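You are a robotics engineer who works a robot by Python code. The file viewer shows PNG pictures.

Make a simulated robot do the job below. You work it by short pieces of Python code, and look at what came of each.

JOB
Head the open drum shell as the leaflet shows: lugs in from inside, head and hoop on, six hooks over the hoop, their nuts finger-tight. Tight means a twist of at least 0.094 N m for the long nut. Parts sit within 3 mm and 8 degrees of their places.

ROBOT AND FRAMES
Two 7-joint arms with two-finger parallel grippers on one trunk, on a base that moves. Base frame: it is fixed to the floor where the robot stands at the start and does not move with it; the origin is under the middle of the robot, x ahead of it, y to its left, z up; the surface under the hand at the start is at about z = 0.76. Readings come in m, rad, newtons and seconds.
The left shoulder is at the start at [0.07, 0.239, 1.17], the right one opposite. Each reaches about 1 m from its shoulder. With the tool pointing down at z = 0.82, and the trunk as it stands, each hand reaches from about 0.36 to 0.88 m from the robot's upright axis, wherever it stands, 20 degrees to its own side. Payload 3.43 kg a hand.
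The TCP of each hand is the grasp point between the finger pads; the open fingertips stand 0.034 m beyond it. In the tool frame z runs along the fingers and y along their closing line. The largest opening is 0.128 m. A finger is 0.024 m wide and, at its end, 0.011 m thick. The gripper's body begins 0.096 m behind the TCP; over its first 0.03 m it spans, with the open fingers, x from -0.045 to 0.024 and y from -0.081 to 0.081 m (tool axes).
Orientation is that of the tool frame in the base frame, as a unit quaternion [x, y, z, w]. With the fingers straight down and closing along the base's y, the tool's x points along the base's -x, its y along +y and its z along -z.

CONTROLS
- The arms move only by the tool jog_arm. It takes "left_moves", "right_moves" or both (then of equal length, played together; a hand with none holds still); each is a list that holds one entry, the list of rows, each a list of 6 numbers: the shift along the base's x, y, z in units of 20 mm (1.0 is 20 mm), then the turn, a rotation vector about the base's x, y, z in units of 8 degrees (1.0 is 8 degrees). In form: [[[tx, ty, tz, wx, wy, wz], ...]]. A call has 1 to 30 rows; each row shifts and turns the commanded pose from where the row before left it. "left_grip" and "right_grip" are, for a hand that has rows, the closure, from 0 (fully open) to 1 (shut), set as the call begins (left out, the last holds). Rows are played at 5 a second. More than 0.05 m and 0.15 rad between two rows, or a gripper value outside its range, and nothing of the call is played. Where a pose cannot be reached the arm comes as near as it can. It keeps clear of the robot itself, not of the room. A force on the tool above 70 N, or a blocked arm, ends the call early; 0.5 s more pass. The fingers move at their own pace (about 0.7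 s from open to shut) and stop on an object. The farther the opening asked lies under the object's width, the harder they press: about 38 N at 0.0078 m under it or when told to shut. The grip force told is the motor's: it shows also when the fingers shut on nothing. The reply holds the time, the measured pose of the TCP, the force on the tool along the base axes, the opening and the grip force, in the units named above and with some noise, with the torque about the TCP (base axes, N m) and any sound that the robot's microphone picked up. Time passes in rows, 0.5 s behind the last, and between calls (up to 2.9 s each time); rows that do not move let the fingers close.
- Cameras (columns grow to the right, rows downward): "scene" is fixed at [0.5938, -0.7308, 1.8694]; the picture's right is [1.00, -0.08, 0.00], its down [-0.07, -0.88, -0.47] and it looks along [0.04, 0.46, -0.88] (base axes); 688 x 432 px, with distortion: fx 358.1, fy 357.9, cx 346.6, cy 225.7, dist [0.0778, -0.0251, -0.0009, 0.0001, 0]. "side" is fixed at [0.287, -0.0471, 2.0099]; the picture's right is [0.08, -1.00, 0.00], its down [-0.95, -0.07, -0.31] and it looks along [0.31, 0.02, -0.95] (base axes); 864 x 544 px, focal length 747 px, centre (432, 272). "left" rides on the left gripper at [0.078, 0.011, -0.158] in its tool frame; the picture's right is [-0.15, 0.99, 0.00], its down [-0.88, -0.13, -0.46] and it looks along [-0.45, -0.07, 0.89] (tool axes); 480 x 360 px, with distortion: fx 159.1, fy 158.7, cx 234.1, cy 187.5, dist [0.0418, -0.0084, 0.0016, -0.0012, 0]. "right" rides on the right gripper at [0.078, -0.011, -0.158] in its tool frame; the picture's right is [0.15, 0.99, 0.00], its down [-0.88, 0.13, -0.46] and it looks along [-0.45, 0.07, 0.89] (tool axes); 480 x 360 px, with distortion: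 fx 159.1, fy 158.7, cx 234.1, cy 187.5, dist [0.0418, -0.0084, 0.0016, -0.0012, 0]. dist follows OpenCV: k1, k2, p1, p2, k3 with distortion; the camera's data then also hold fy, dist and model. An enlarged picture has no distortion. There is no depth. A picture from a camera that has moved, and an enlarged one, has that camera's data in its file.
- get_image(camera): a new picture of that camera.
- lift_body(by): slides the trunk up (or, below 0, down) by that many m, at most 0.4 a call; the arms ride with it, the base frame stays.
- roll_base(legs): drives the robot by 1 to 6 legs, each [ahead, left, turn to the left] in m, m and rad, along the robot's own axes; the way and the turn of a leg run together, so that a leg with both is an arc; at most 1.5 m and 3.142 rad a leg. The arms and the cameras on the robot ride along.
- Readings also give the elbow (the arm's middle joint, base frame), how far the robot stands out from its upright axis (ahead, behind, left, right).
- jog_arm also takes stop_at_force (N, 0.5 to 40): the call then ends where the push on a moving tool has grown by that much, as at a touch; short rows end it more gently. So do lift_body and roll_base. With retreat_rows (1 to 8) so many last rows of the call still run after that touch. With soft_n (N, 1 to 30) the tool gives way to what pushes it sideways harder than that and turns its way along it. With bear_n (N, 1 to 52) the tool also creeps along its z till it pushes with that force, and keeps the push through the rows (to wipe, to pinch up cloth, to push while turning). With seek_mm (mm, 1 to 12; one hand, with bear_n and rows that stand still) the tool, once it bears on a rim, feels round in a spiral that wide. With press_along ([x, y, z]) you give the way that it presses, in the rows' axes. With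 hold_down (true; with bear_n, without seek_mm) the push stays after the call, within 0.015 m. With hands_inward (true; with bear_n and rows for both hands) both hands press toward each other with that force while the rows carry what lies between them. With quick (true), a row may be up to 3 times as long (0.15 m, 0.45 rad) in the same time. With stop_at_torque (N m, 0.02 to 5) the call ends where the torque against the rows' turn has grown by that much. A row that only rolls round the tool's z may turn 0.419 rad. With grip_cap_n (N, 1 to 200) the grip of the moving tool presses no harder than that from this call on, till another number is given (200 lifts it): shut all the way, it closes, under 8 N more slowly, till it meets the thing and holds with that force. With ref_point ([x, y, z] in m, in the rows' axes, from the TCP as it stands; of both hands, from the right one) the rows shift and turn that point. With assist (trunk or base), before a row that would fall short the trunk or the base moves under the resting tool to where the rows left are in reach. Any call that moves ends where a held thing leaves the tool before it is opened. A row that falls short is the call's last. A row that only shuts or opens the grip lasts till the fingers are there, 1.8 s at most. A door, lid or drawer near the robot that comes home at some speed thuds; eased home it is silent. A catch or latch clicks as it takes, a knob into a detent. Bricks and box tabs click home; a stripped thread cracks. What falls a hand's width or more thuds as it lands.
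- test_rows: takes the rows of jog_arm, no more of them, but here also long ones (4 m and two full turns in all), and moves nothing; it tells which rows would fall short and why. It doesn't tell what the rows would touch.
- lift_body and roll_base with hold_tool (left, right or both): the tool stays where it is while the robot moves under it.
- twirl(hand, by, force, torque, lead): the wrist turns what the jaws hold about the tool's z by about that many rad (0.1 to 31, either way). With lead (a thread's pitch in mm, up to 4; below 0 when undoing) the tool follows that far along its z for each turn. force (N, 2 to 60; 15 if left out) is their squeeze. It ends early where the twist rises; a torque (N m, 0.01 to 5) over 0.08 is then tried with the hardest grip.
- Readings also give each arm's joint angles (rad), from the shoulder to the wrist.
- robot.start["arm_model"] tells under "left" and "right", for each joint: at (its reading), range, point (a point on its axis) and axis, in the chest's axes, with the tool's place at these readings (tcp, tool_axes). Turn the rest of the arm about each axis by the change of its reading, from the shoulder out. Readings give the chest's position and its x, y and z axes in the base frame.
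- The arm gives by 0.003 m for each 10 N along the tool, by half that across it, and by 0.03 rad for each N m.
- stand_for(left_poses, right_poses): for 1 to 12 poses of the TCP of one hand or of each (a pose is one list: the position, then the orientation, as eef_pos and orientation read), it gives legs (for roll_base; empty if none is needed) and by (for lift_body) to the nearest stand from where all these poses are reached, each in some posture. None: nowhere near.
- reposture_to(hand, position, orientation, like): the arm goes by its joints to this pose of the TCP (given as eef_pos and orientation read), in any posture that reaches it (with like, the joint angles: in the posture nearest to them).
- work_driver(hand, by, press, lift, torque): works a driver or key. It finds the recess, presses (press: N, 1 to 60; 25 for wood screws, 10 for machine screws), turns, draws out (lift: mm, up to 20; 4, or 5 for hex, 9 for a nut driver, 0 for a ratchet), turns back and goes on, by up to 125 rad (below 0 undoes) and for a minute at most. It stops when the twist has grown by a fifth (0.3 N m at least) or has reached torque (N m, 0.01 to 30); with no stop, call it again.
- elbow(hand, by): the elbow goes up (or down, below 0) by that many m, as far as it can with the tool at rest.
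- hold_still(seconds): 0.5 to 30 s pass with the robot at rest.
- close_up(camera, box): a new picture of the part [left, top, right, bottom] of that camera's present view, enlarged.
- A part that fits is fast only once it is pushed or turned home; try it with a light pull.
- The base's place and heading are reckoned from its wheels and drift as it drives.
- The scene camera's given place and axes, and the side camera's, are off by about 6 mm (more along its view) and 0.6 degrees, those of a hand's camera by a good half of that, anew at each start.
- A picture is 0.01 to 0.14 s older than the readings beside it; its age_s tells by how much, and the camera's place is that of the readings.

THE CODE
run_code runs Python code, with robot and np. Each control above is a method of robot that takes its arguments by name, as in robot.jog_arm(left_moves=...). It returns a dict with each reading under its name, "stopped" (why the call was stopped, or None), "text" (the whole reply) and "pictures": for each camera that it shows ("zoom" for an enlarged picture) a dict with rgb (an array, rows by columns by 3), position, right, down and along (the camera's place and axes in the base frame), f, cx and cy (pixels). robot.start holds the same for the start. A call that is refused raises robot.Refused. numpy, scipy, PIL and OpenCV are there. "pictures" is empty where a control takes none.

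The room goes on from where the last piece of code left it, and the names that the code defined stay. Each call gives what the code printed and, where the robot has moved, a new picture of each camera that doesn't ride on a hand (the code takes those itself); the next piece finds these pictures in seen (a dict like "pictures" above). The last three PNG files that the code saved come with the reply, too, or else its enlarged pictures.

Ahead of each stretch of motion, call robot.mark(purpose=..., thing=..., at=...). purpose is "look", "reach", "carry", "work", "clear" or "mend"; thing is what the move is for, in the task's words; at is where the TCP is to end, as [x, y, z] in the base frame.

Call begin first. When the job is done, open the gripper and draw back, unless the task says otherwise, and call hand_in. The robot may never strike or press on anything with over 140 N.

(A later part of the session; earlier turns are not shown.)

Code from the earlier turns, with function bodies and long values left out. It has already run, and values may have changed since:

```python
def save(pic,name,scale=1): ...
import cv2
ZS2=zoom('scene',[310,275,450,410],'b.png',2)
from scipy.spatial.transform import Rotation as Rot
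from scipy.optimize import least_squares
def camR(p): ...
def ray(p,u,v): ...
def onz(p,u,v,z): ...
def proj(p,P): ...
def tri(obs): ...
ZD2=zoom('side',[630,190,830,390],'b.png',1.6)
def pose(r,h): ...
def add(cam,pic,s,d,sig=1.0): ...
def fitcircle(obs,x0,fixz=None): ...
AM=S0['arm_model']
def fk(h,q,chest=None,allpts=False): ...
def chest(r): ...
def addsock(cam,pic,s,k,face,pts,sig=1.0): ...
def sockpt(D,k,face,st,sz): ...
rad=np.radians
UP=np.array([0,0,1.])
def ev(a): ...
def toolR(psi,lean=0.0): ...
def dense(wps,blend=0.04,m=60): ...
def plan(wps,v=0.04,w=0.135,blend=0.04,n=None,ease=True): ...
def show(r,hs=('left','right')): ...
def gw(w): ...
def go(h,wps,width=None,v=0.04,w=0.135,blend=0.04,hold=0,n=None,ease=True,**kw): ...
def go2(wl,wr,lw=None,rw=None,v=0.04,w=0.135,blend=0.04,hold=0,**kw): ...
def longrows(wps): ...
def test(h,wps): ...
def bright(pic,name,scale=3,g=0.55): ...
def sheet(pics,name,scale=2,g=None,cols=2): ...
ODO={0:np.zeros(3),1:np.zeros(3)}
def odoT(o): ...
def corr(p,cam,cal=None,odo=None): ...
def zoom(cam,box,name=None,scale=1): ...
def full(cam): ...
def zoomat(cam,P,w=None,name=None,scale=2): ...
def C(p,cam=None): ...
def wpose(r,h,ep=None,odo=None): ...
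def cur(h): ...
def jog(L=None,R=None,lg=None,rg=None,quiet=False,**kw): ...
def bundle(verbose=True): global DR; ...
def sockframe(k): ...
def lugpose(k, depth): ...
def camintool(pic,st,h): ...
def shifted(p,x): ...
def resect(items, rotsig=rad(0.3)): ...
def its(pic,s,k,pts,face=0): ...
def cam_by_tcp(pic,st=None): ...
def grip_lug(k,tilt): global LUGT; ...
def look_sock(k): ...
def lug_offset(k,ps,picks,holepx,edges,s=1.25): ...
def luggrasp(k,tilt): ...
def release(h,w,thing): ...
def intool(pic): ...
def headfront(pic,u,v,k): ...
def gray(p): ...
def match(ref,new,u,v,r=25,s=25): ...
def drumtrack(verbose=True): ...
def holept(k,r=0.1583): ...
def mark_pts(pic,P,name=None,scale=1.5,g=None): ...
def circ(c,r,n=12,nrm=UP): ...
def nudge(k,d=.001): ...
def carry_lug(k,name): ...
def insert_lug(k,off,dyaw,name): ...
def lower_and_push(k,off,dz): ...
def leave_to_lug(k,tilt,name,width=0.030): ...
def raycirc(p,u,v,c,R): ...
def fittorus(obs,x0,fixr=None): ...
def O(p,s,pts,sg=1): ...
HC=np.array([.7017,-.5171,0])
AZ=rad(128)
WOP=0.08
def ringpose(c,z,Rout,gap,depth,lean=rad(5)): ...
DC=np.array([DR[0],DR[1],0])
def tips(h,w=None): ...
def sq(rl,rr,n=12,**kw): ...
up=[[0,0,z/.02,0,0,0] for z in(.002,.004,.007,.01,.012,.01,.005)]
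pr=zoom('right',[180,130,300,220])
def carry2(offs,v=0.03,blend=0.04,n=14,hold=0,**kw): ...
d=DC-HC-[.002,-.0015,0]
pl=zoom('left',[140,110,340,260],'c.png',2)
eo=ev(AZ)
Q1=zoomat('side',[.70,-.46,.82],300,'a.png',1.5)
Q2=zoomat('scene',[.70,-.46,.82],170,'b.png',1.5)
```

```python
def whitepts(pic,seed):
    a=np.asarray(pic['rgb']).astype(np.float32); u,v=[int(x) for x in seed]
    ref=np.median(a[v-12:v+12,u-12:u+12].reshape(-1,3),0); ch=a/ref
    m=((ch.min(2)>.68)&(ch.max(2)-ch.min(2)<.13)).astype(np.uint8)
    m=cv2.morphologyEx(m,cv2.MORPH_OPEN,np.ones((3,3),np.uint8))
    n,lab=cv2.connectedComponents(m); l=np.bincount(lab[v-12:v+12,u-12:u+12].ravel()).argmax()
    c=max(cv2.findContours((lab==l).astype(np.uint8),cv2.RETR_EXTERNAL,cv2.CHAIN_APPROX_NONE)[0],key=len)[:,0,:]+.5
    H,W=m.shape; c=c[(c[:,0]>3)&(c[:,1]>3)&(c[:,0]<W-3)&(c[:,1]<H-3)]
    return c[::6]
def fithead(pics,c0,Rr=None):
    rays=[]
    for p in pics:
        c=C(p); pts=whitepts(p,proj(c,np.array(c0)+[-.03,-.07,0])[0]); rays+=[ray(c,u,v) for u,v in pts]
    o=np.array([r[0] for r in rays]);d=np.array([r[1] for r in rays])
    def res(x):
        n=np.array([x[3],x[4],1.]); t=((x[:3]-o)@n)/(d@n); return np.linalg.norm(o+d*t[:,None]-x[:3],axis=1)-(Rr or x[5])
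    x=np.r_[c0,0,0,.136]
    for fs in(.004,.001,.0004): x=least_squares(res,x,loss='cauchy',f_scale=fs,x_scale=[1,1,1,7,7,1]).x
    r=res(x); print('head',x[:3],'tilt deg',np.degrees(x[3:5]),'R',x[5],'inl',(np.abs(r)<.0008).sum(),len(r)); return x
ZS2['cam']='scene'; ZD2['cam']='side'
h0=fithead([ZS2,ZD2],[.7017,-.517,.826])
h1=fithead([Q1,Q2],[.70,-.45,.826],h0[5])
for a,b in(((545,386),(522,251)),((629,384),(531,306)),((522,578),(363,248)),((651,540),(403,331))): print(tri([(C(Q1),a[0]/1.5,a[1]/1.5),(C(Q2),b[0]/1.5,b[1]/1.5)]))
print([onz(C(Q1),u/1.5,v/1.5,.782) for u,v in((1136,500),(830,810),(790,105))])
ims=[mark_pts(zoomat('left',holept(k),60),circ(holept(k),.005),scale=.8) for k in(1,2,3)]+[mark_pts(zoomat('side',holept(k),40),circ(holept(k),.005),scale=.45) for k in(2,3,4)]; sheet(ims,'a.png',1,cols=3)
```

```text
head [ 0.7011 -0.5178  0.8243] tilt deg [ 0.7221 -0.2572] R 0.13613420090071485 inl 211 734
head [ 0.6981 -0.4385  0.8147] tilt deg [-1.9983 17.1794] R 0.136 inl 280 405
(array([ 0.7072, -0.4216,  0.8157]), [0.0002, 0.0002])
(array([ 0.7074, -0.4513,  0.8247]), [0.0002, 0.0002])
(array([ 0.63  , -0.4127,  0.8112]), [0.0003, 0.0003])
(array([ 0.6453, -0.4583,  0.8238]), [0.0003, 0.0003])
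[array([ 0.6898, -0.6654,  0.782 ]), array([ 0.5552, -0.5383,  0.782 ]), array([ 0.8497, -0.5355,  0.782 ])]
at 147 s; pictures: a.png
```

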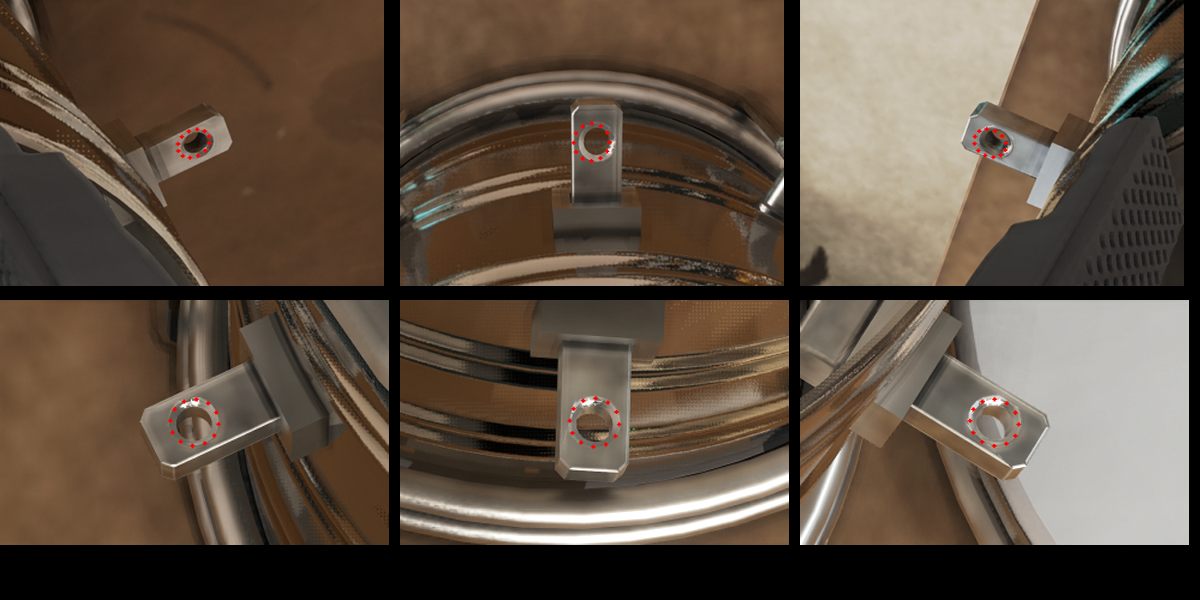

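```python
def tiltR(n):
    n=np.array(n,float)/np.linalg.norm(n); ax=np.cross(UP,n); s=np.linalg.norm(ax)
    return np.eye(3) if s<1e-9 else Rot.from_rotvec(ax/s*np.arcsin(s)).as_matrix()
def tilt_pic(p,c,n):
    A=tiltR(n); q=dict(p); q['right'],q['down'],q['along']=camR(p)@A; q['position']=A.T@(np.array(p['position'])-c)+c; return q
ob=O(Q1,1.5,[(600,75),(991,420),(600,789),(228,535),(300,206)])+O(Q2,1.5,[(812,320),(520,588),(211,340)])
n1=np.array([h1[3],h1[4],1]); n1/=np.linalg.norm(n1)
f=lambda x:[raycirc(tilt_pic(p,h1[:3],n1),u,v,h1[:3]+[x[0],x[1],-x[2]],.141)-.005 for p,u,v,s in ob]
s=least_squares(f,[0.0001,0.0001,.015],x_scale=1e-3,diff_step=1e-2); print(s.x,(s.fun*1000).round(1))
RC=h1[:3]+tiltR(n1)@[s.x[0],s.x[1],-s.x[2]]; print(RC,n1,'low',RC[2]-.141*np.hypot(*n1[:2]))
def ringpose(c,Rout,gap,depth,az,lean,n=UP):
    out={}; A=tiltR(n)
    for h,a in(('left',az),('right',az-np.pi)):
        e=ev(a); R=toolR(az-np.pi,lean if h=='left' else -lean)
        cp=e*(np.sqrt((Rout-.005+.005*np.cos(lean))**2-(WOP/2)**2)+gap)-UP*.005*np.sin(lean)
        sx=-1 if h=='left' else 1
        out[h]=(np.array(c)+A@(cp-R@[sx*.012,0,.034-depth]),A@R)
    return out
AZ=rad(172)
G=ringpose(RC,.146,.008,.013,AZ,rad(12),n1); Gd=ringpose(DC+[0,0,1.008],.146,0,.013,AZ,rad(12))
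for h in G: p,R=G[h]; print(h,p,[ (p+R@[x,y,.034]).round(3) for x in(-.012,.012) for y in(-.051,.051)])
q=lambda P:list(P[0])+list(Rot.from_matrix(P[1]).as_quat())
up=lambda P,z:(P[0]+[0,0,z],P[1])
print(robot.stand_for(left_poses=[q(G['left']),q(Gd['left']),q(up(Gd['left'],.05))],right_poses=[q(G['right']),q(Gd['right']),q(up(Gd['right'],.05))])['text'])
```

```text
[ 0.0001 -0.0001  0.0132] [-0.2 -0.5 -0.4 -0.2 -1.2  0.6 -0.7  0.2]
[ 0.6987 -0.4424  0.8021] [-0.0334  0.287   0.9573] low 0.7613164352749584
left [ 0.5355 -0.4164  0.8063] [array([ 0.548, -0.476,  0.793]), array([ 0.563, -0.379,  0.764]), array([ 0.525, -0.474,  0.786]), array([ 0.539, -0.378,  0.758])]
right [ 0.8607 -0.4586  0.8303] [array([ 0.859, -0.518,  0.811]), array([ 0.874, -0.421,  0.782]), array([ 0.836, -0.513,  0.814]), array([ 0.851, -0.417,  0.785])]
legs: [[0.075, 0.0, 0.0], [0.0, 0.0, 0.262]]
by: 0.0
at 147 s; pictures: scene, side
```

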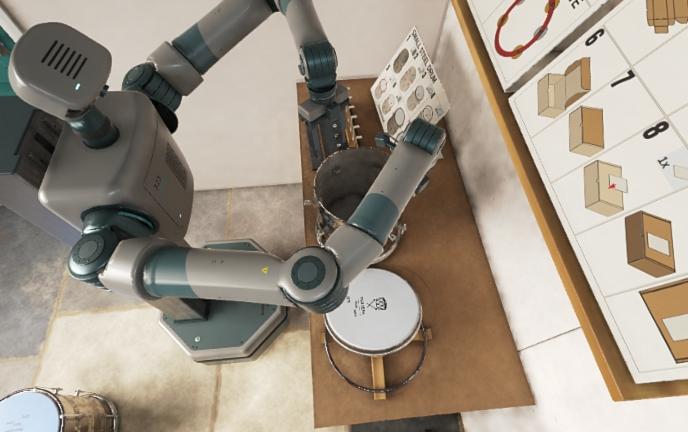

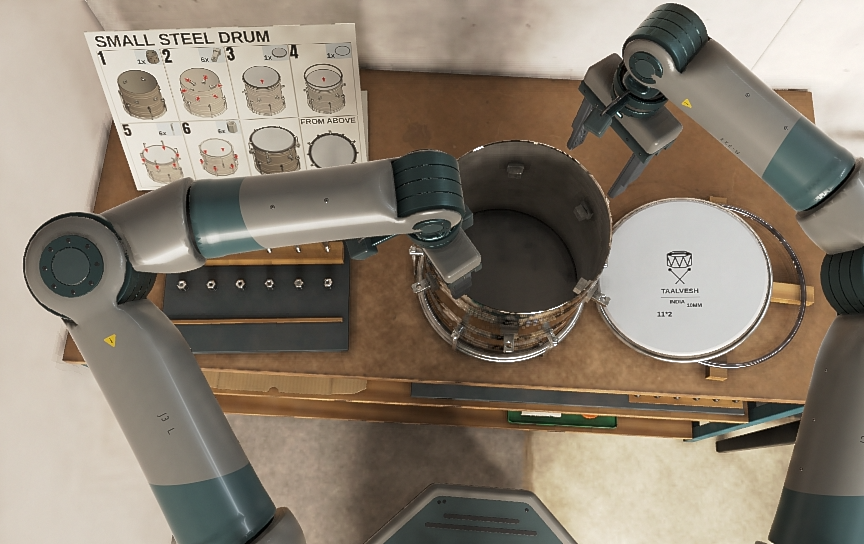

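```python
robot.mark(purpose='mend',thing='head',at=cur('right')[0].tolist())
ST=robot.roll_base(legs=[[0.07,0.0,0.17]],hold_tool='both'); CH=chest(ST); show(ST); print(ST['robot x, y, heading'],ST['stands out'])
EPOCH=2; ODO[2]=ODO[1].copy()
ims=[mark_pts(zoomat('left',holept(k),60),circ(holept(k),.005),scale=.8) for k in(1,2,3)]+[mark_pts(zoomat('right',P,60),[P],scale=.8) for P in(holept(0),holept(4),np.array([0.7072,-0.4216,0.8157]))]; sheet(ims,'a.png',1,cols=3)
AZ=rad(186)
G=ringpose(RC,.146,.008,.013,AZ,rad(12),n1); Gd=ringpose(DC+[0,0,1.008],.146,0,.013,AZ,rad(12))
for h in G: p,R=G[h]; print(h,p,[ (p+R@[x,y,.034]).round(3) for x in(-.012,.012) for y in(-.051,.051)])
TT={h:[(G[h][0]+[0,0,.26],Gd[h][1]),(G[h][0]+n1*.04,G[h][1]),G[h],(G[h][0]+[0,0,.26],Gd[h][1]),up(Gd[h],.05),Gd[h]] for h in G}
print(robot.test_rows(left_moves=[longrows([cur('left')]+TT['left'])],right_moves=[longrows([cur('right')]+TT['right'])])['text'])
```

```text
left [ 0.604  -0.0382  1.0914] F [0.2, -0.7, 0.1] T [0.03, -0.01, 0.02] w 0.0798 0.0 q [ 1.97  0.46 -1.6   2.09  1.91 -1.45  0.54]
right [ 0.7712 -0.2473  1.0903] F [-0.4, -0.2, 0.2] T [0.01, -0.01, 0.01] w 0.0804 0.1 q [ 1.81  0.68 -1.51  1.71 -1.28  1.7  -1.02]
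t 149.5 stop None []
[0.147, -0.1628, 0.174] [0.672, 0.299, 0.464, 0.557]
left [ 0.5346 -0.4548  0.8178] [array([ 0.559, -0.51 ,  0.803]), array([ 0.549, -0.413,  0.774]), array([ 0.536, -0.514,  0.798]), array([ 0.526, -0.417,  0.769])]
right [ 0.8616 -0.4202  0.8189] [array([ 0.873, -0.479,  0.799]), array([ 0.862, -0.381,  0.77 ]), array([ 0.849, -0.48 ,  0.804]), array([ 0.839, -0.382,  0.775])]
left hand would fall short: row 1, 2, 3, 4, 5 (row 1: joint 2 at its end (1 is at the shoulder); short by 0.069 m and 0.157 rad; another posture of the arm reaches the last pose; with assist the robot looks for a place from which the rows are in reach)
right hand would fall short: row 2 (row 2: the arm would meet the other arm; short by 0.054 m and 0.07 rad; another posture of the arm reaches the last pose; with assist the robot looks for a place from which the rows are in reach)
at 149 s; pictures: scene, side, a.png
```

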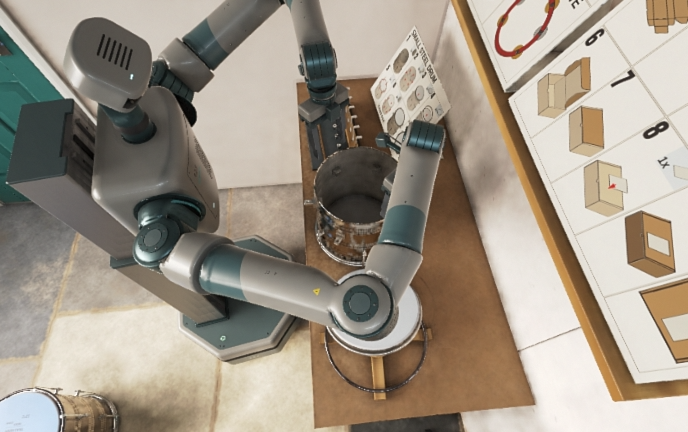

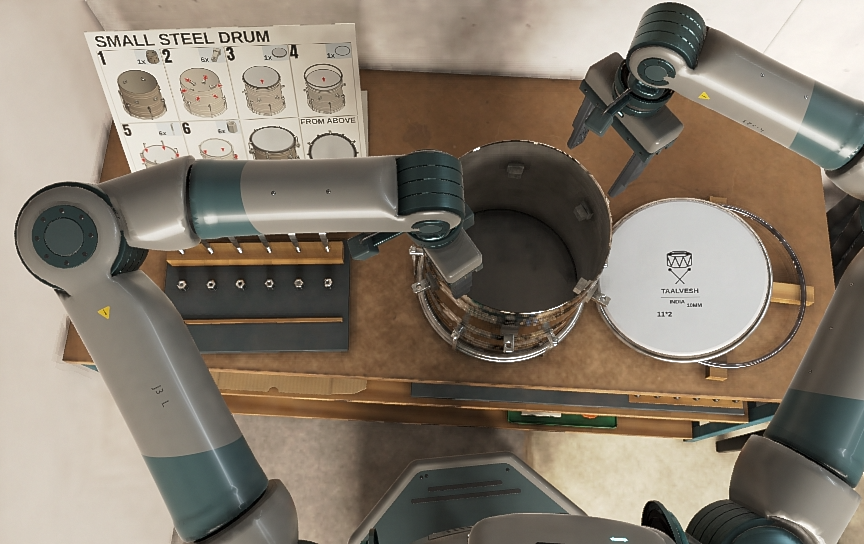

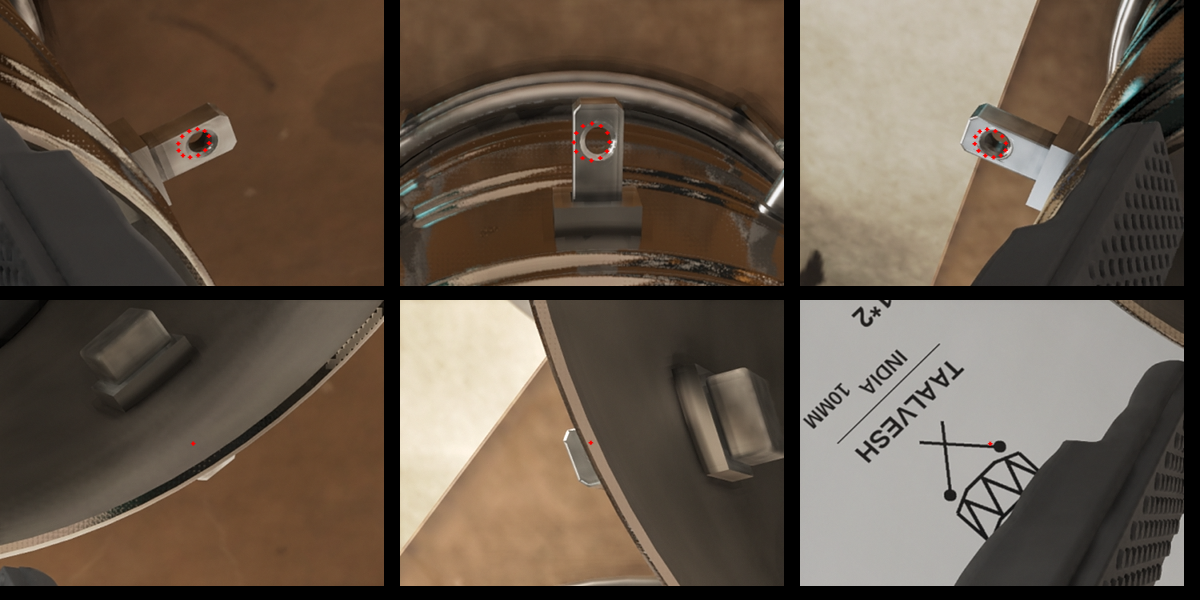

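```python
def chest_at(x,y,th,z=1.169):
    return np.array([x,y,z])+ev(th)*.004,Rot.from_rotvec([0,0,th]).as_matrix()
def ik(h,P,q0,ch,it=80,margin=.08):
    q=np.array(q0,float); rng=np.array(AM[h]['range']); lo=rng[:,0]+margin;hi=rng[:,1]-margin
    for _ in range(it):
        p,R,pts,ax=fk(h,q,ch,True); e=np.r_[P[0]-p,.3*Rot.from_matrix(P[1]@R.T).as_rotvec()]
        if np.linalg.norm(e)<3e-4: break
        J=np.r_[np.cross(ax,p-pts).T,.3*ax.T]; free=np.ones(7,bool)
        for _ in range(3):
            Jf=J*free; dq=Jf.T@np.linalg.solve(Jf@Jf.T+1e-4*np.eye(6),e)
            bad=((q<=lo+1e-6)&(dq<0))|((q>=hi-1e-6)&(dq>0))
            if not bad.any(): break
            free&=~bad
        dq*=min(1,.2/np.abs(dq).max()); q=np.clip(q+dq,lo,hi)
    return q,np.linalg.norm(e),pts[3]
def follow(h,wps,q0,ch,m=3):
    p0=fk(h,q0,ch); ps,rs=dense([p0]+[(w[0],w[1]) for w in wps],0,m); q=np.array(q0); worst=0; out=[]
    for i,(p,R) in enumerate(zip(ps,rs.as_matrix())):
        q,e,el=ik(h,(p,R),q,ch); worst=max(worst,e)
        if i%m==0 and i: out.append((q.copy(),e,el))
    return worst,out
for x,y,th in[(.147,-.28,.174),(.147,-.31,.174),(.15,-.26,.1),(.15,-.24,0.05)]:
    ch=chest_at(x,y,th); s=''
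    for h in TT:
        w,o=follow(h,TT[h],ST[h+'_joint angles'],ch); s+=f' {h} {w:.4f} '+str([(round(q[1],2),round(q[3],2),round(q[5],2)) for q,e,el in (o[0],o[2],o[4])]).replace('np.float64','')
    print(x,y,th,s)
```

```text
0.147 -0.28 0.174  left 0.0003 [((-0.31), (1.74), (-1.3)), ((-0.32), (1.95), (-0.97)), ((0.41), (2.36), (-1.36))] right 0.0003 [((0.55), (1.17), (1.93)), ((0.44), (1.16), (1.69)), ((-0.11), (0.57), (1.89))]
0.147 -0.31 0.174  left 0.0010 [((-0.24), (1.83), (-1.29)), ((-0.3), (2.02), (-0.88)), ((0.46), (2.39), (-1.21))] right 0.0007 [((0.49), (1.15), (1.93)), ((0.38), (1.12), (1.7)), ((-0.32), (0.17), (1.92))]
0.15 -0.26 0.1  left 0.0017 [((-0.3), (1.73), (-1.31)), ((-0.32), (1.94), (-0.95)), ((0.41), (2.39), (-1.31))] right 0.0003 [((0.47), (1.1), (1.93)), ((0.36), (1.1), (1.69)), ((-0.2), (0.49), (1.89))]
0.15 -0.24 0.05  left 0.0033 [((-0.3), (1.7), (-1.32)), ((-0.32), (1.92), (-0.96)), ((0.4), (2.4), (-1.32))] right 0.0003 [((0.42), (1.04), (1.93)), ((0.32), (1.05), (1.68)), ((-0.24), (0.44), (1.9))]
at 149 s; pictures: none, as the robot has not moved
```

```python
robot.mark(purpose='mend',thing='head',at=G['left'][0].tolist())
ST=robot.roll_base(legs=[[-0.02,-0.116,0.0]]); CH=chest(ST); show(ST); print(ST['robot x, y, heading'])
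print(robot.test_rows(left_moves=[longrows([cur('left')]+TT['left'])],right_moves=[longrows([cur('right')]+TT['right'])])['text'])
for h in TT:
    w,o=follow(h,TT[h],ST[h+'_joint angles'],CH); print(h,w,[el.round(3) for q,e,el in o])
ims=[mark_pts(zoomat('left',holept(k),60),circ(holept(k),.005),scale=.8) for k in(2,3,4)]+[mark_pts(zoomat('right',P,60),[P],scale=.8) for P in(holept(5),holept(4),np.array([0.7072,-0.4216,0.8157]))]; sheet(ims,'a.png',1,cols=3)
```

```text
left [ 0.6054 -0.1611  1.0927] F [0.3, 0.6, 0.7] T [0.02, 0.01, -0.01] w 0.0798 0.1 q [ 1.97  0.46 -1.6   2.09  1.91 -1.45  0.54]
right [ 0.7721 -0.37    1.0888] F [0.5, -0.2, 0.0] T [0.0, 0.01, 0.01] w 0.0804 0.0 q [ 1.81  0.68 -1.51  1.71 -1.28  1.7  -1.02]
t 151.1 stop None []
[0.151, -0.2813, 0.171]
every row is in reach
left 0.00027096343179850015 [array([ 0.526, -0.139,  1.408]), array([ 0.586, -0.132,  1.276]), array([ 0.597, -0.13 ,  1.215]), array([ 0.537, -0.136,  1.393]), array([0.495, 0.163, 1.388]), array([0.517, 0.155, 1.359])]
right 0.00028195518978189427 [array([ 0.666, -0.639,  1.241]), array([ 0.682, -0.588,  1.139]), array([ 0.679, -0.59 ,  1.119]), array([ 0.666, -0.639,  1.241]), array([ 0.658, -0.362,  1.25 ]), array([ 0.666, -0.374,  1.221])]
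at 151 s; pictures: scene, side, a.png
```

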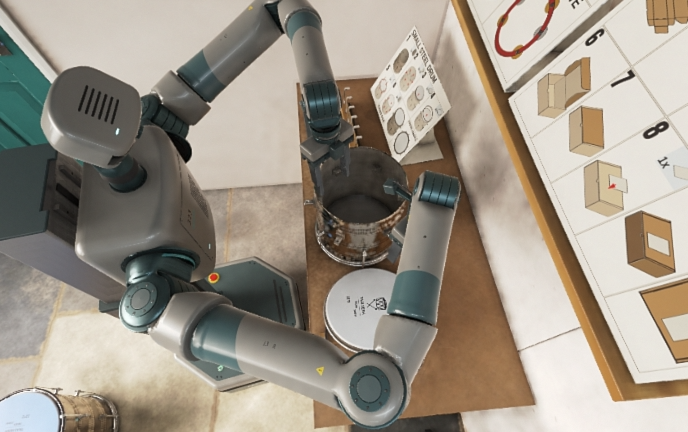

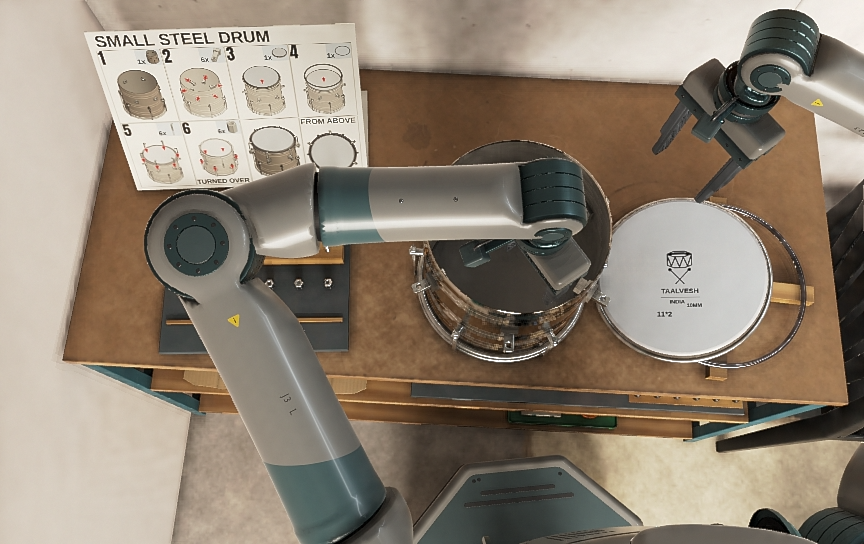

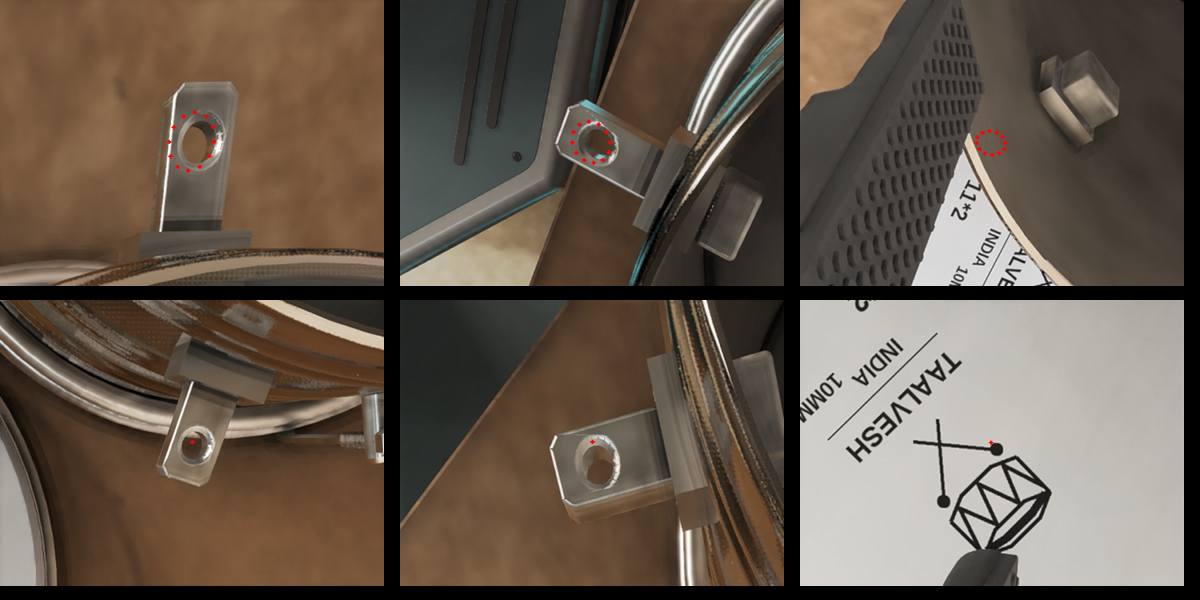

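```python
ODO[2]=np.array([-0.0012,0.0003,0.0003])
robot.mark(purpose='mend',thing='head',at=G['left'][0].tolist())
go2([(np.array([.535,-.41,1.095]),Gd['left'][1],.07),(G['left'][0]+n1*.12,G['left'][1],.04),(G['left'][0]+n1*.035,G['left'][1])],[(G['right'][0]+n1*.16,G['right'][1],.06),(G['right'][0]+n1*.035,G['right'][1])],v=.035,hold=1)
for h in('left','right'): print(cur(h)[0]-G[h][0]-n1*.035,ST[h+'_elbow'])
def tcirc(c,r,n,m=90): return c+circ(np.zeros(3),r,m)@tiltR(n).T
pl=zoom('left',[180,150,300,240]);pr=zoom('right',[180,130,300,220])
P=np.r_[tcirc(RC,.141,n1),tcirc(h1[:3]+n1*.0024,.1321,n1)]
sheet([mark_pts(pl,np.r_[P,tips('left')],scale=1.4),mark_pts(pr,np.r_[P,tips('right')],scale=1.4)],'a.png',1)
```

```text
left [ 0.5325 -0.4415  0.85  ] F [-0.5, 0.0, -0.7] T [-0.03, -0.01, 0.0] w 0.0798 0.2 q [ 1.76 -0.27 -1.96  2.04  1.13 -1.03  2.44]
right [ 0.863  -0.409   0.8536] F [0.8, 0.3, 0.5] T [0.0, -0.03, 0.02] w 0.0804 0.0 q [ 1.63  0.42 -1.93  1.23 -1.44  1.62 -2.26]
t 155.9 stop None ["left joints allow a turn about the tool's z of: [1.222, -1.222]", "right joints allow a turn about the tool's z of: [5.411, -0.698]"]
[-0.0021  0.0035 -0.0013] [0.5966, -0.1065, 1.2262]
[0.0014 0.0015 0.0012] [0.6855, -0.5806, 1.1744]
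at 156 s; pictures: scene, side, a.png
```

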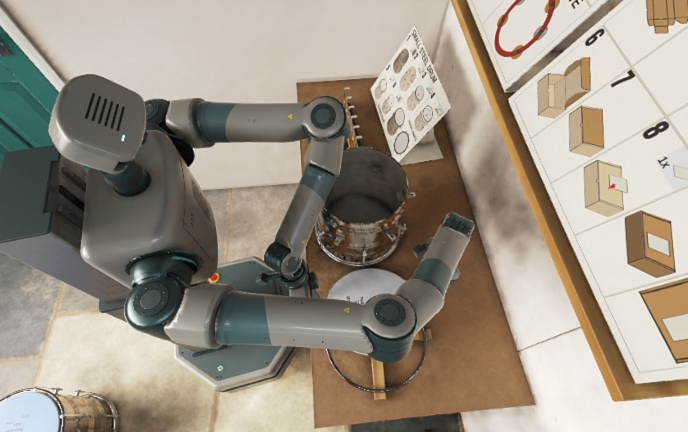

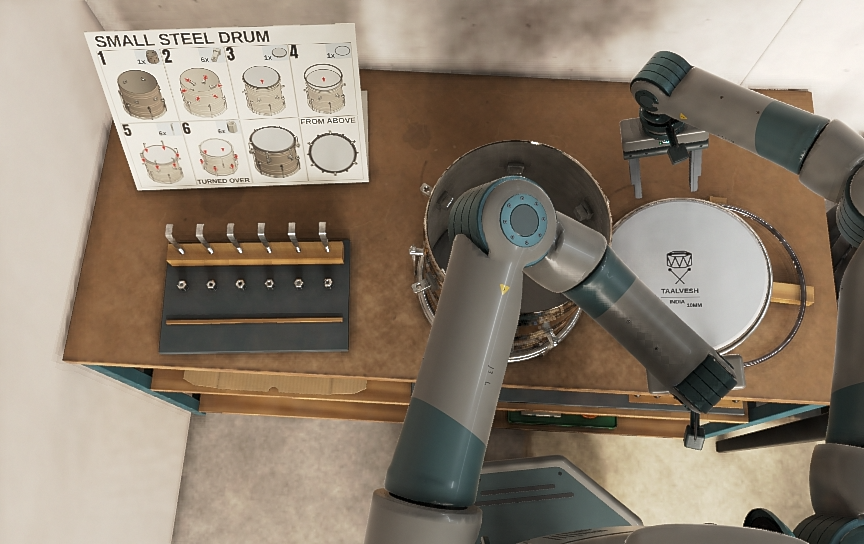

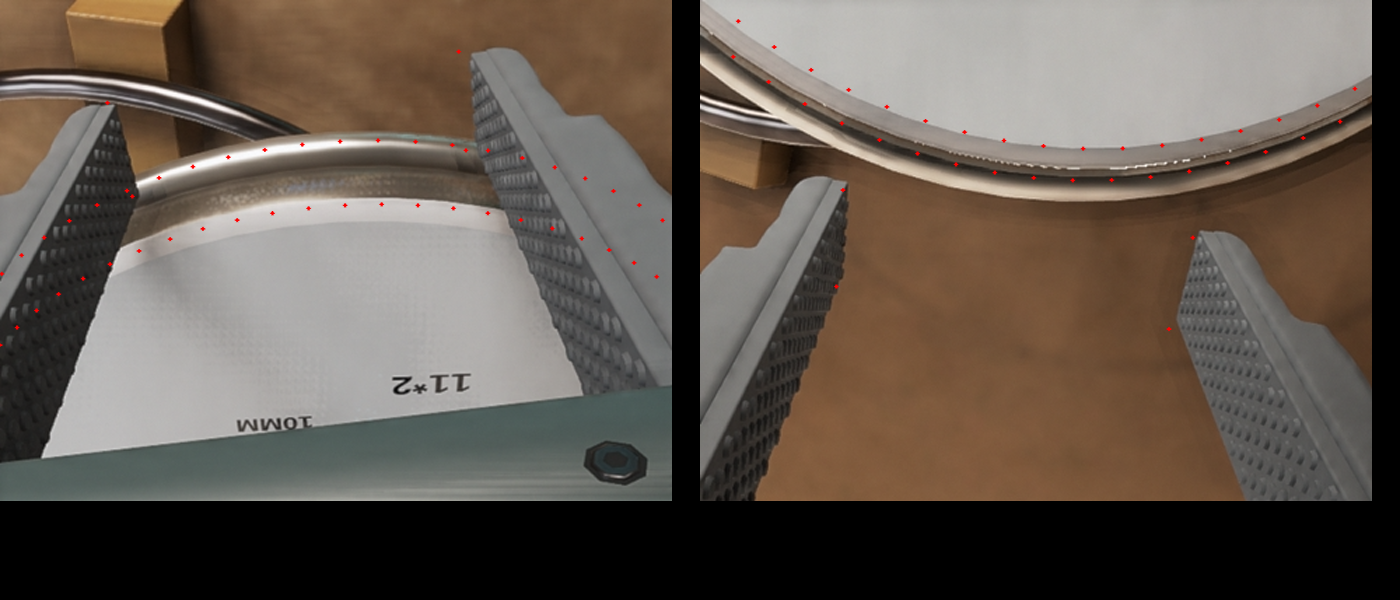

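```python
ei=-ev(AZ)
go2([(G['left'][0]+ei*.003+n1*.012,G['left'][1]),(G['left'][0]+ei*.006,G['left'][1])],[(G['right'][0]+n1*.012,G['right'][1]),(G['right'][0]-ei*.003,G['right'][1])],v=0.008,blend=.005,stop_at_force=5,quiet=True)
for h in('left','right'): print(cur(h)[0]-G[h][0],ST[h+'_ft_force'],ST['stopped'])
def sq(rl,rr,n=12,**kw):
    r=jog(np.array(rl,float),np.array(rr,float),bear_n=n,hands_inward=True,quiet=True,**kw); out=[]
    for h in('left','right'):
        F=np.array(r[h+'_ft_force']);T=np.array(r[h+'_ft_torque']); R=cur(h)[1]; Ft=R.T@F;Tt=R.T@T
        out.append(-Tt[2]/Ft[0] if abs(Ft[0])>2 else np.nan)
        print(h,cur(h)[0],'F',F,r.get(h+'_mean force'),'y',round(out[-1],3),'z',round(Tt[1]/Ft[0],3) if abs(Ft[0])>2 else None)
    print(r['clock'],r['stopped'],[l for l in r['text'].split('\n') if 'heard' in l],'dist',np.linalg.norm(cur('left')[0]-cur('right')[0]).round(4)); return out
if not ST['stopped']: sq(np.zeros((6,6)),np.zeros((6,6)),n=15)
pl=zoom('left',[180,150,300,240]);pr=zoom('right',[180,130,300,220]); sheet([pl,pr],'a.png',1.2)
```

```text
[0.0078 0.0002 0.0003] [1.0, 0.2, -0.1] None
[-0.0038  0.0014  0.0013] [-0.3, 0.2, -0.1] None
left [ 0.544  -0.4554  0.8162] F [-13.8  -0.6  -0.2] [-12.2, -0.59, -0.02] y -0.018 z 0.015
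right [ 0.8546 -0.4195  0.8194] F [14.3  0.4  0.5] [12.14, 0.86, 0.19] y -0.026 z 0.022
159.4 None [] dist 0.3127
at 159 s; pictures: scene, side, a.png
```

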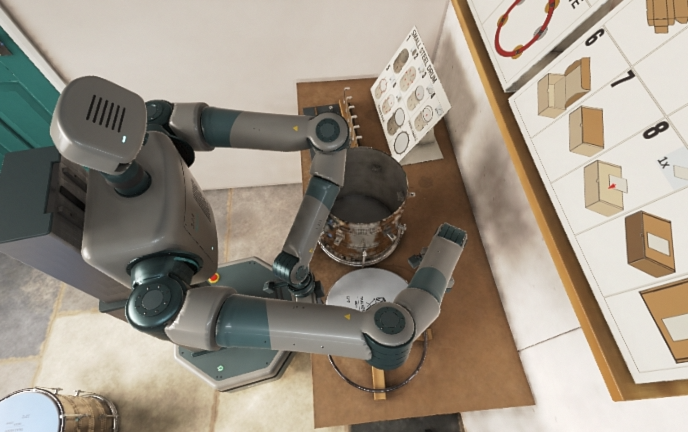

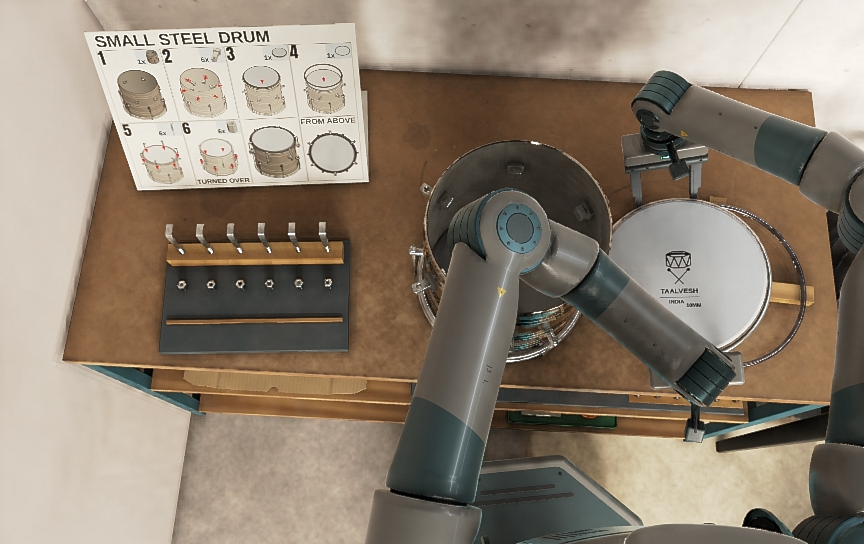

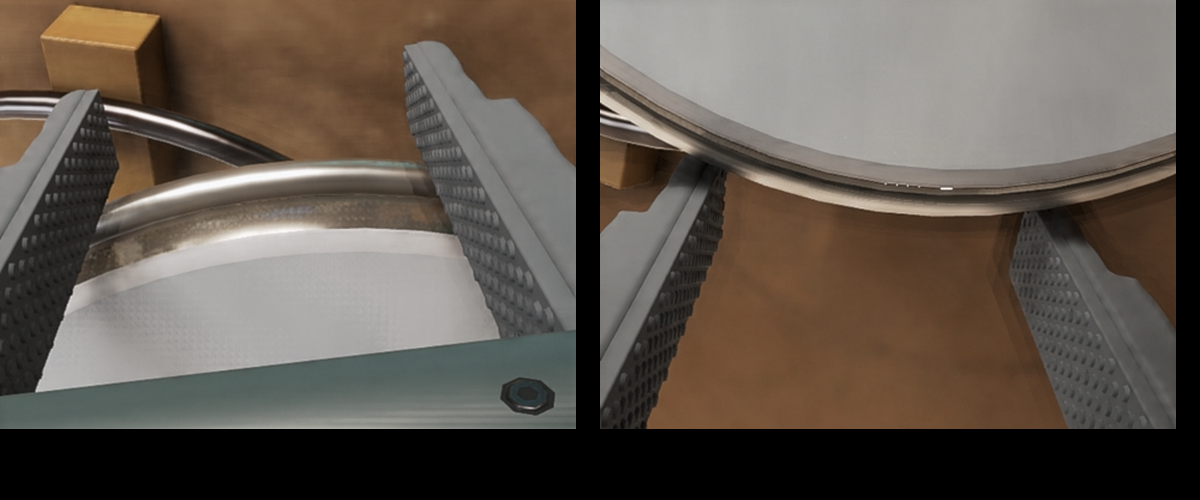

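```python
robot.mark(purpose='mend',thing='head',at=(cur('left')[0]+[0,-.035,.035]).tolist())
sq([np.r_[0,0,0,-n1*.5/8],[0]*6,[0]*6,[0]*6],[np.r_[0,0,0,n1*.8/8],[0]*6,[0]*6,[0]*6],n=25)
def rigid_rows(c,shift,rv,n):
    u=np.ones(n); u[0]=u[-1]=.3; u[1]=u[-2]=.7; u=np.r_[0,np.cumsum(u)]/u.sum(); out=[]
    for h in('left','right'):
        p=cur(h)[0]; P=np.array([c+np.array(shift)*s+Rot.from_rotvec(np.array(rv)*s).apply(p-c) for s in u])
        out.append(np.c_[np.diff(P,axis=0)/.02,np.outer(np.diff(u),rv)/rad(8)])
    return out
rv=-Rot.from_matrix(tiltR(n1)).as_rotvec()
a,b=rigid_rows(RC,[0,-.035,.037],rv,14)
sq(np.r_[a,np.zeros((1,6))],np.r_[b,np.zeros((1,6))],n=25)
pl=zoom('left',[180,150,300,240]);pr=zoom('right',[180,130,300,220]); sheet([pl,pr],'a.png',1.2)
```

```text
left [ 0.5421 -0.4553  0.817 ] F [-24.2  -2.   -1.4] [-23.37, -2.18, -0.04] y 0.002 z 0.017
right [ 0.854  -0.4186  0.8202] F [23.2  3.1 -0.8] [23.5, 2.41, 0.04] y -0.004 z 0.023
160.4 None [] dist 0.3141
left [ 0.5441 -0.4952  0.8549] F [-26.2  -4.2  -0.3] None y -0.0 z 0.016
right [ 0.8554 -0.4596  0.8596] F [26.7  2.2 -1.4] None y 0.0 z 0.022
163.6 None [] dist 0.3134
at 164 s; pictures: scene, side, a.png
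```

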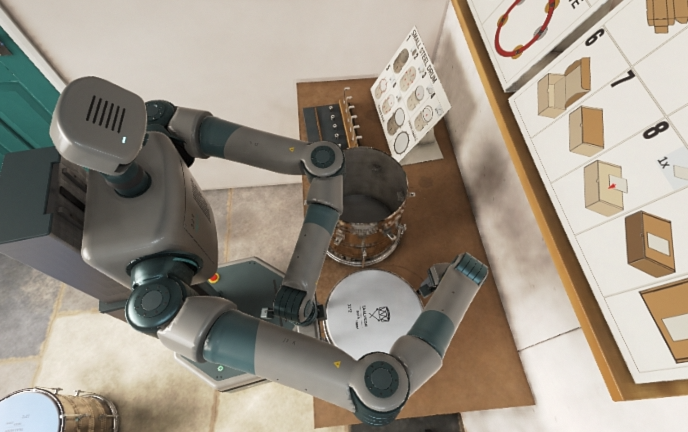

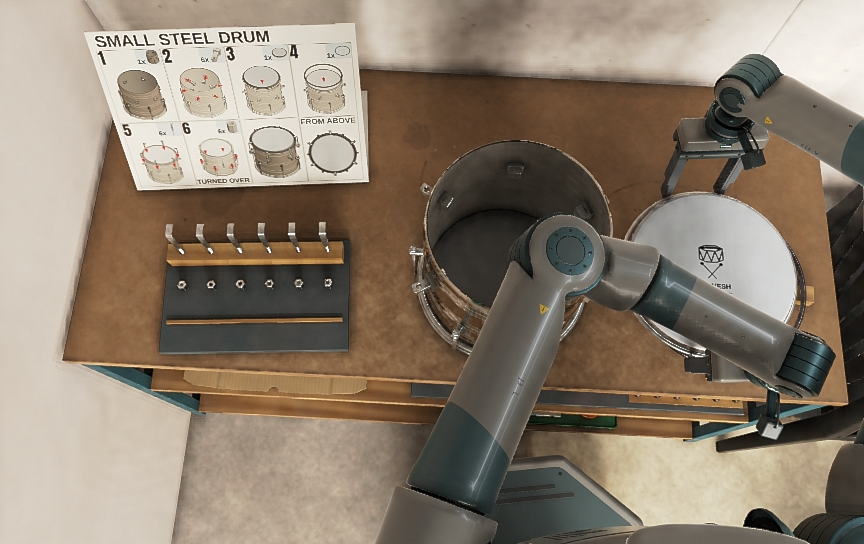

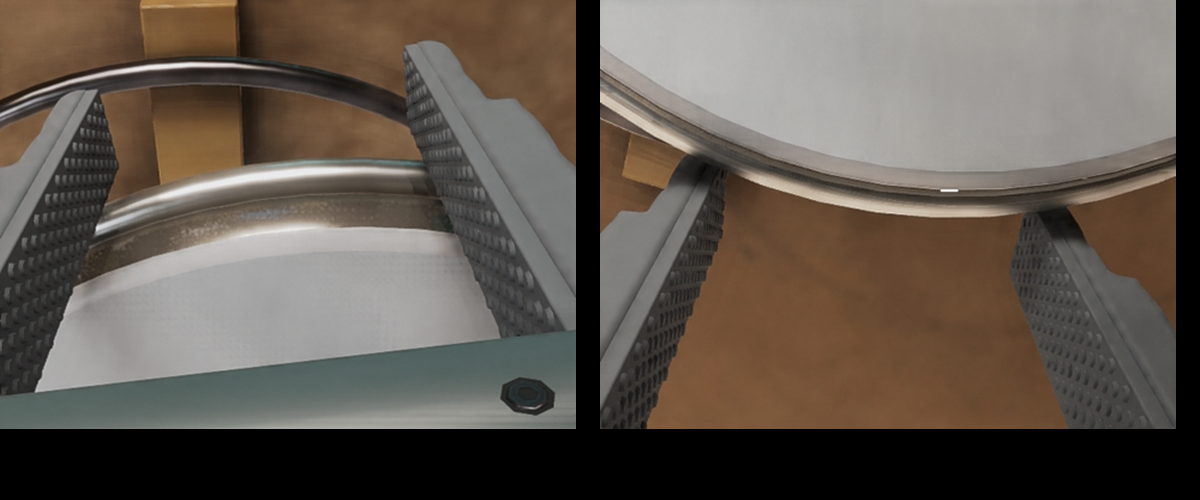

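```python
robot.mark(purpose='carry',thing='head',at=[0.53,-0.16,1.075])
ST=robot.lift_body(by=0.222); CH=chest(ST); show(ST); print(ST['trunk travel left (down, up)'])
ok=np.linalg.norm(ST['left_ft_force'])>15
mid=(cur('left')[0]+cur('right')[0])/2; d=DC-[mid[0],mid[1],0]; print(d)
def line_rows(d,v):
    n=int(np.ceil(np.linalg.norm(d)/v))+3; u=np.ones(n); u[[0,-1]]=.2; u[[1,-2]]=.5; u[[2,-3]]=.8
    return np.c_[np.outer(u/u.sum(),d)/.02,np.zeros((n,3))]
if ok:
    r=line_rows(d*.45,.007); print(len(r)); sq(r,r,n=25)
pl=zoom('left',[180,150,300,240]);pr=zoom('right',[180,130,300,220]); sheet([pl,pr],'a.png',1.0)
```

```text
left [ 0.5458 -0.4949  1.0773] F [-27.6, -2.4, -0.9] T [-0.04, 0.39, 0.23] w 0.0802 1.0 q [ 1.41 -0.42 -1.66  1.67  1.25 -1.64  2.01]
right [ 0.8564 -0.4611  1.0815] F [27.9, 2.0, -1.0] T [0.04, -0.59, 0.02] w 0.0803 1.1 q [ 1.61  0.67 -1.82  1.37 -1.39  1.48 -2.41]
t 167.0 stop None []
[-0.862, 0.078]
[-0.014   0.3339  0.    ]
25
left [ 0.5379 -0.3445  1.0768] F [-23.9  -2.6  -0.8] None y 0.002 z 0.017
right [ 0.8502 -0.3129  1.0807] F [24.7  1.7 -0.7] None y 0.002 z 0.021
172.4 None [] dist 0.3139
at 172 s; pictures: scene, side, a.png
```

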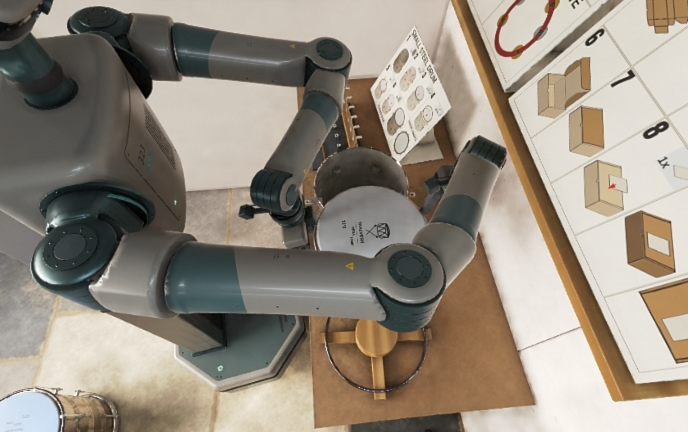

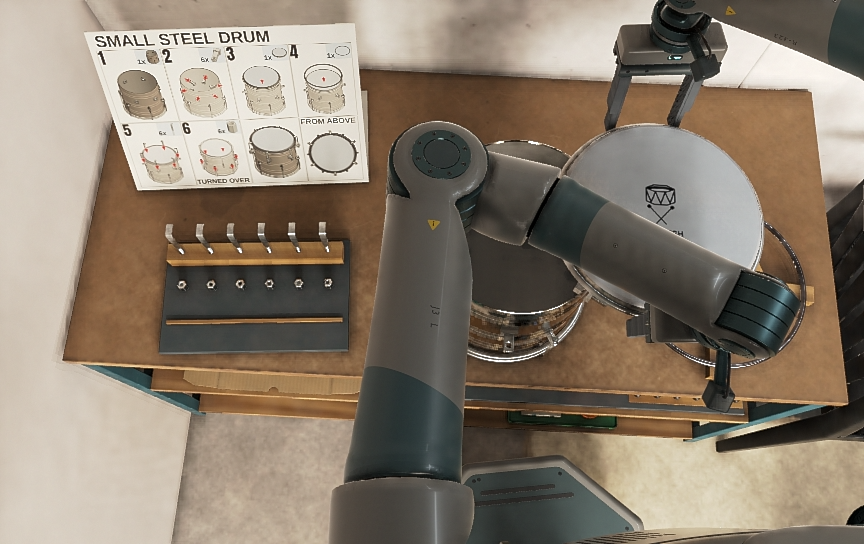

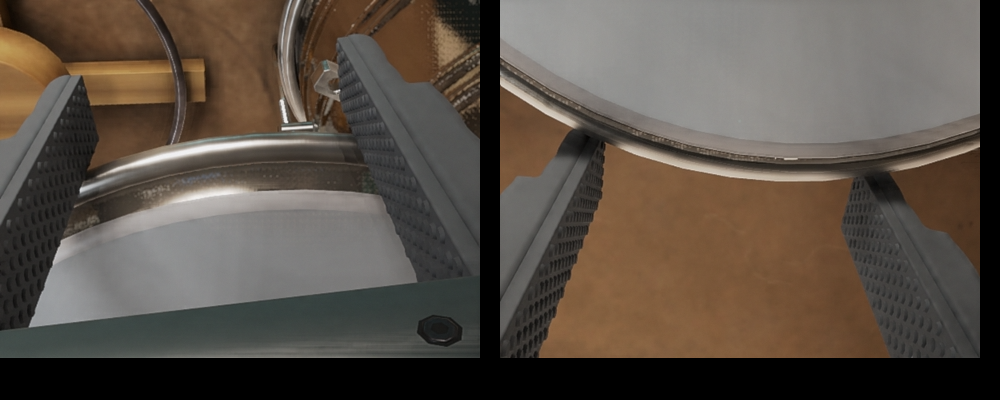

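```python
mid=(cur('left')[0]+cur('right')[0])/2; d=DC-[mid[0],mid[1],0]
r=line_rows(d,.007); print(len(r))
t=robot.test_rows(left_moves=[[list(d/.02)+[0,0,0],[0,0,-2.7,0,0,0]]],right_moves=[[list(d/.02)+[0,0,0],[0,0,-2.7,0,0,0]]])['text']; print(t)
if 'every row' in t:
    sq(r,r,n=25)
    Q1=zoomat('side',DC+[0,0,1.07],280,'a.png',1.2); Q2=zoomat('scene',DC+[0,0,1.07],140,'b.png',1.2)
```

```text
30
every row is in reach
left [ 0.531  -0.1585  1.0757] F [-25.1  -3.4  -1. ] None y -0.005 z 0.016
right [ 0.8424 -0.1272  1.0798] F [25.5  3.2 -0.7] None y 0.003 z 0.022
178.8 None [] dist 0.313
at 179 s; pictures: scene, side, a.png, b.png
```

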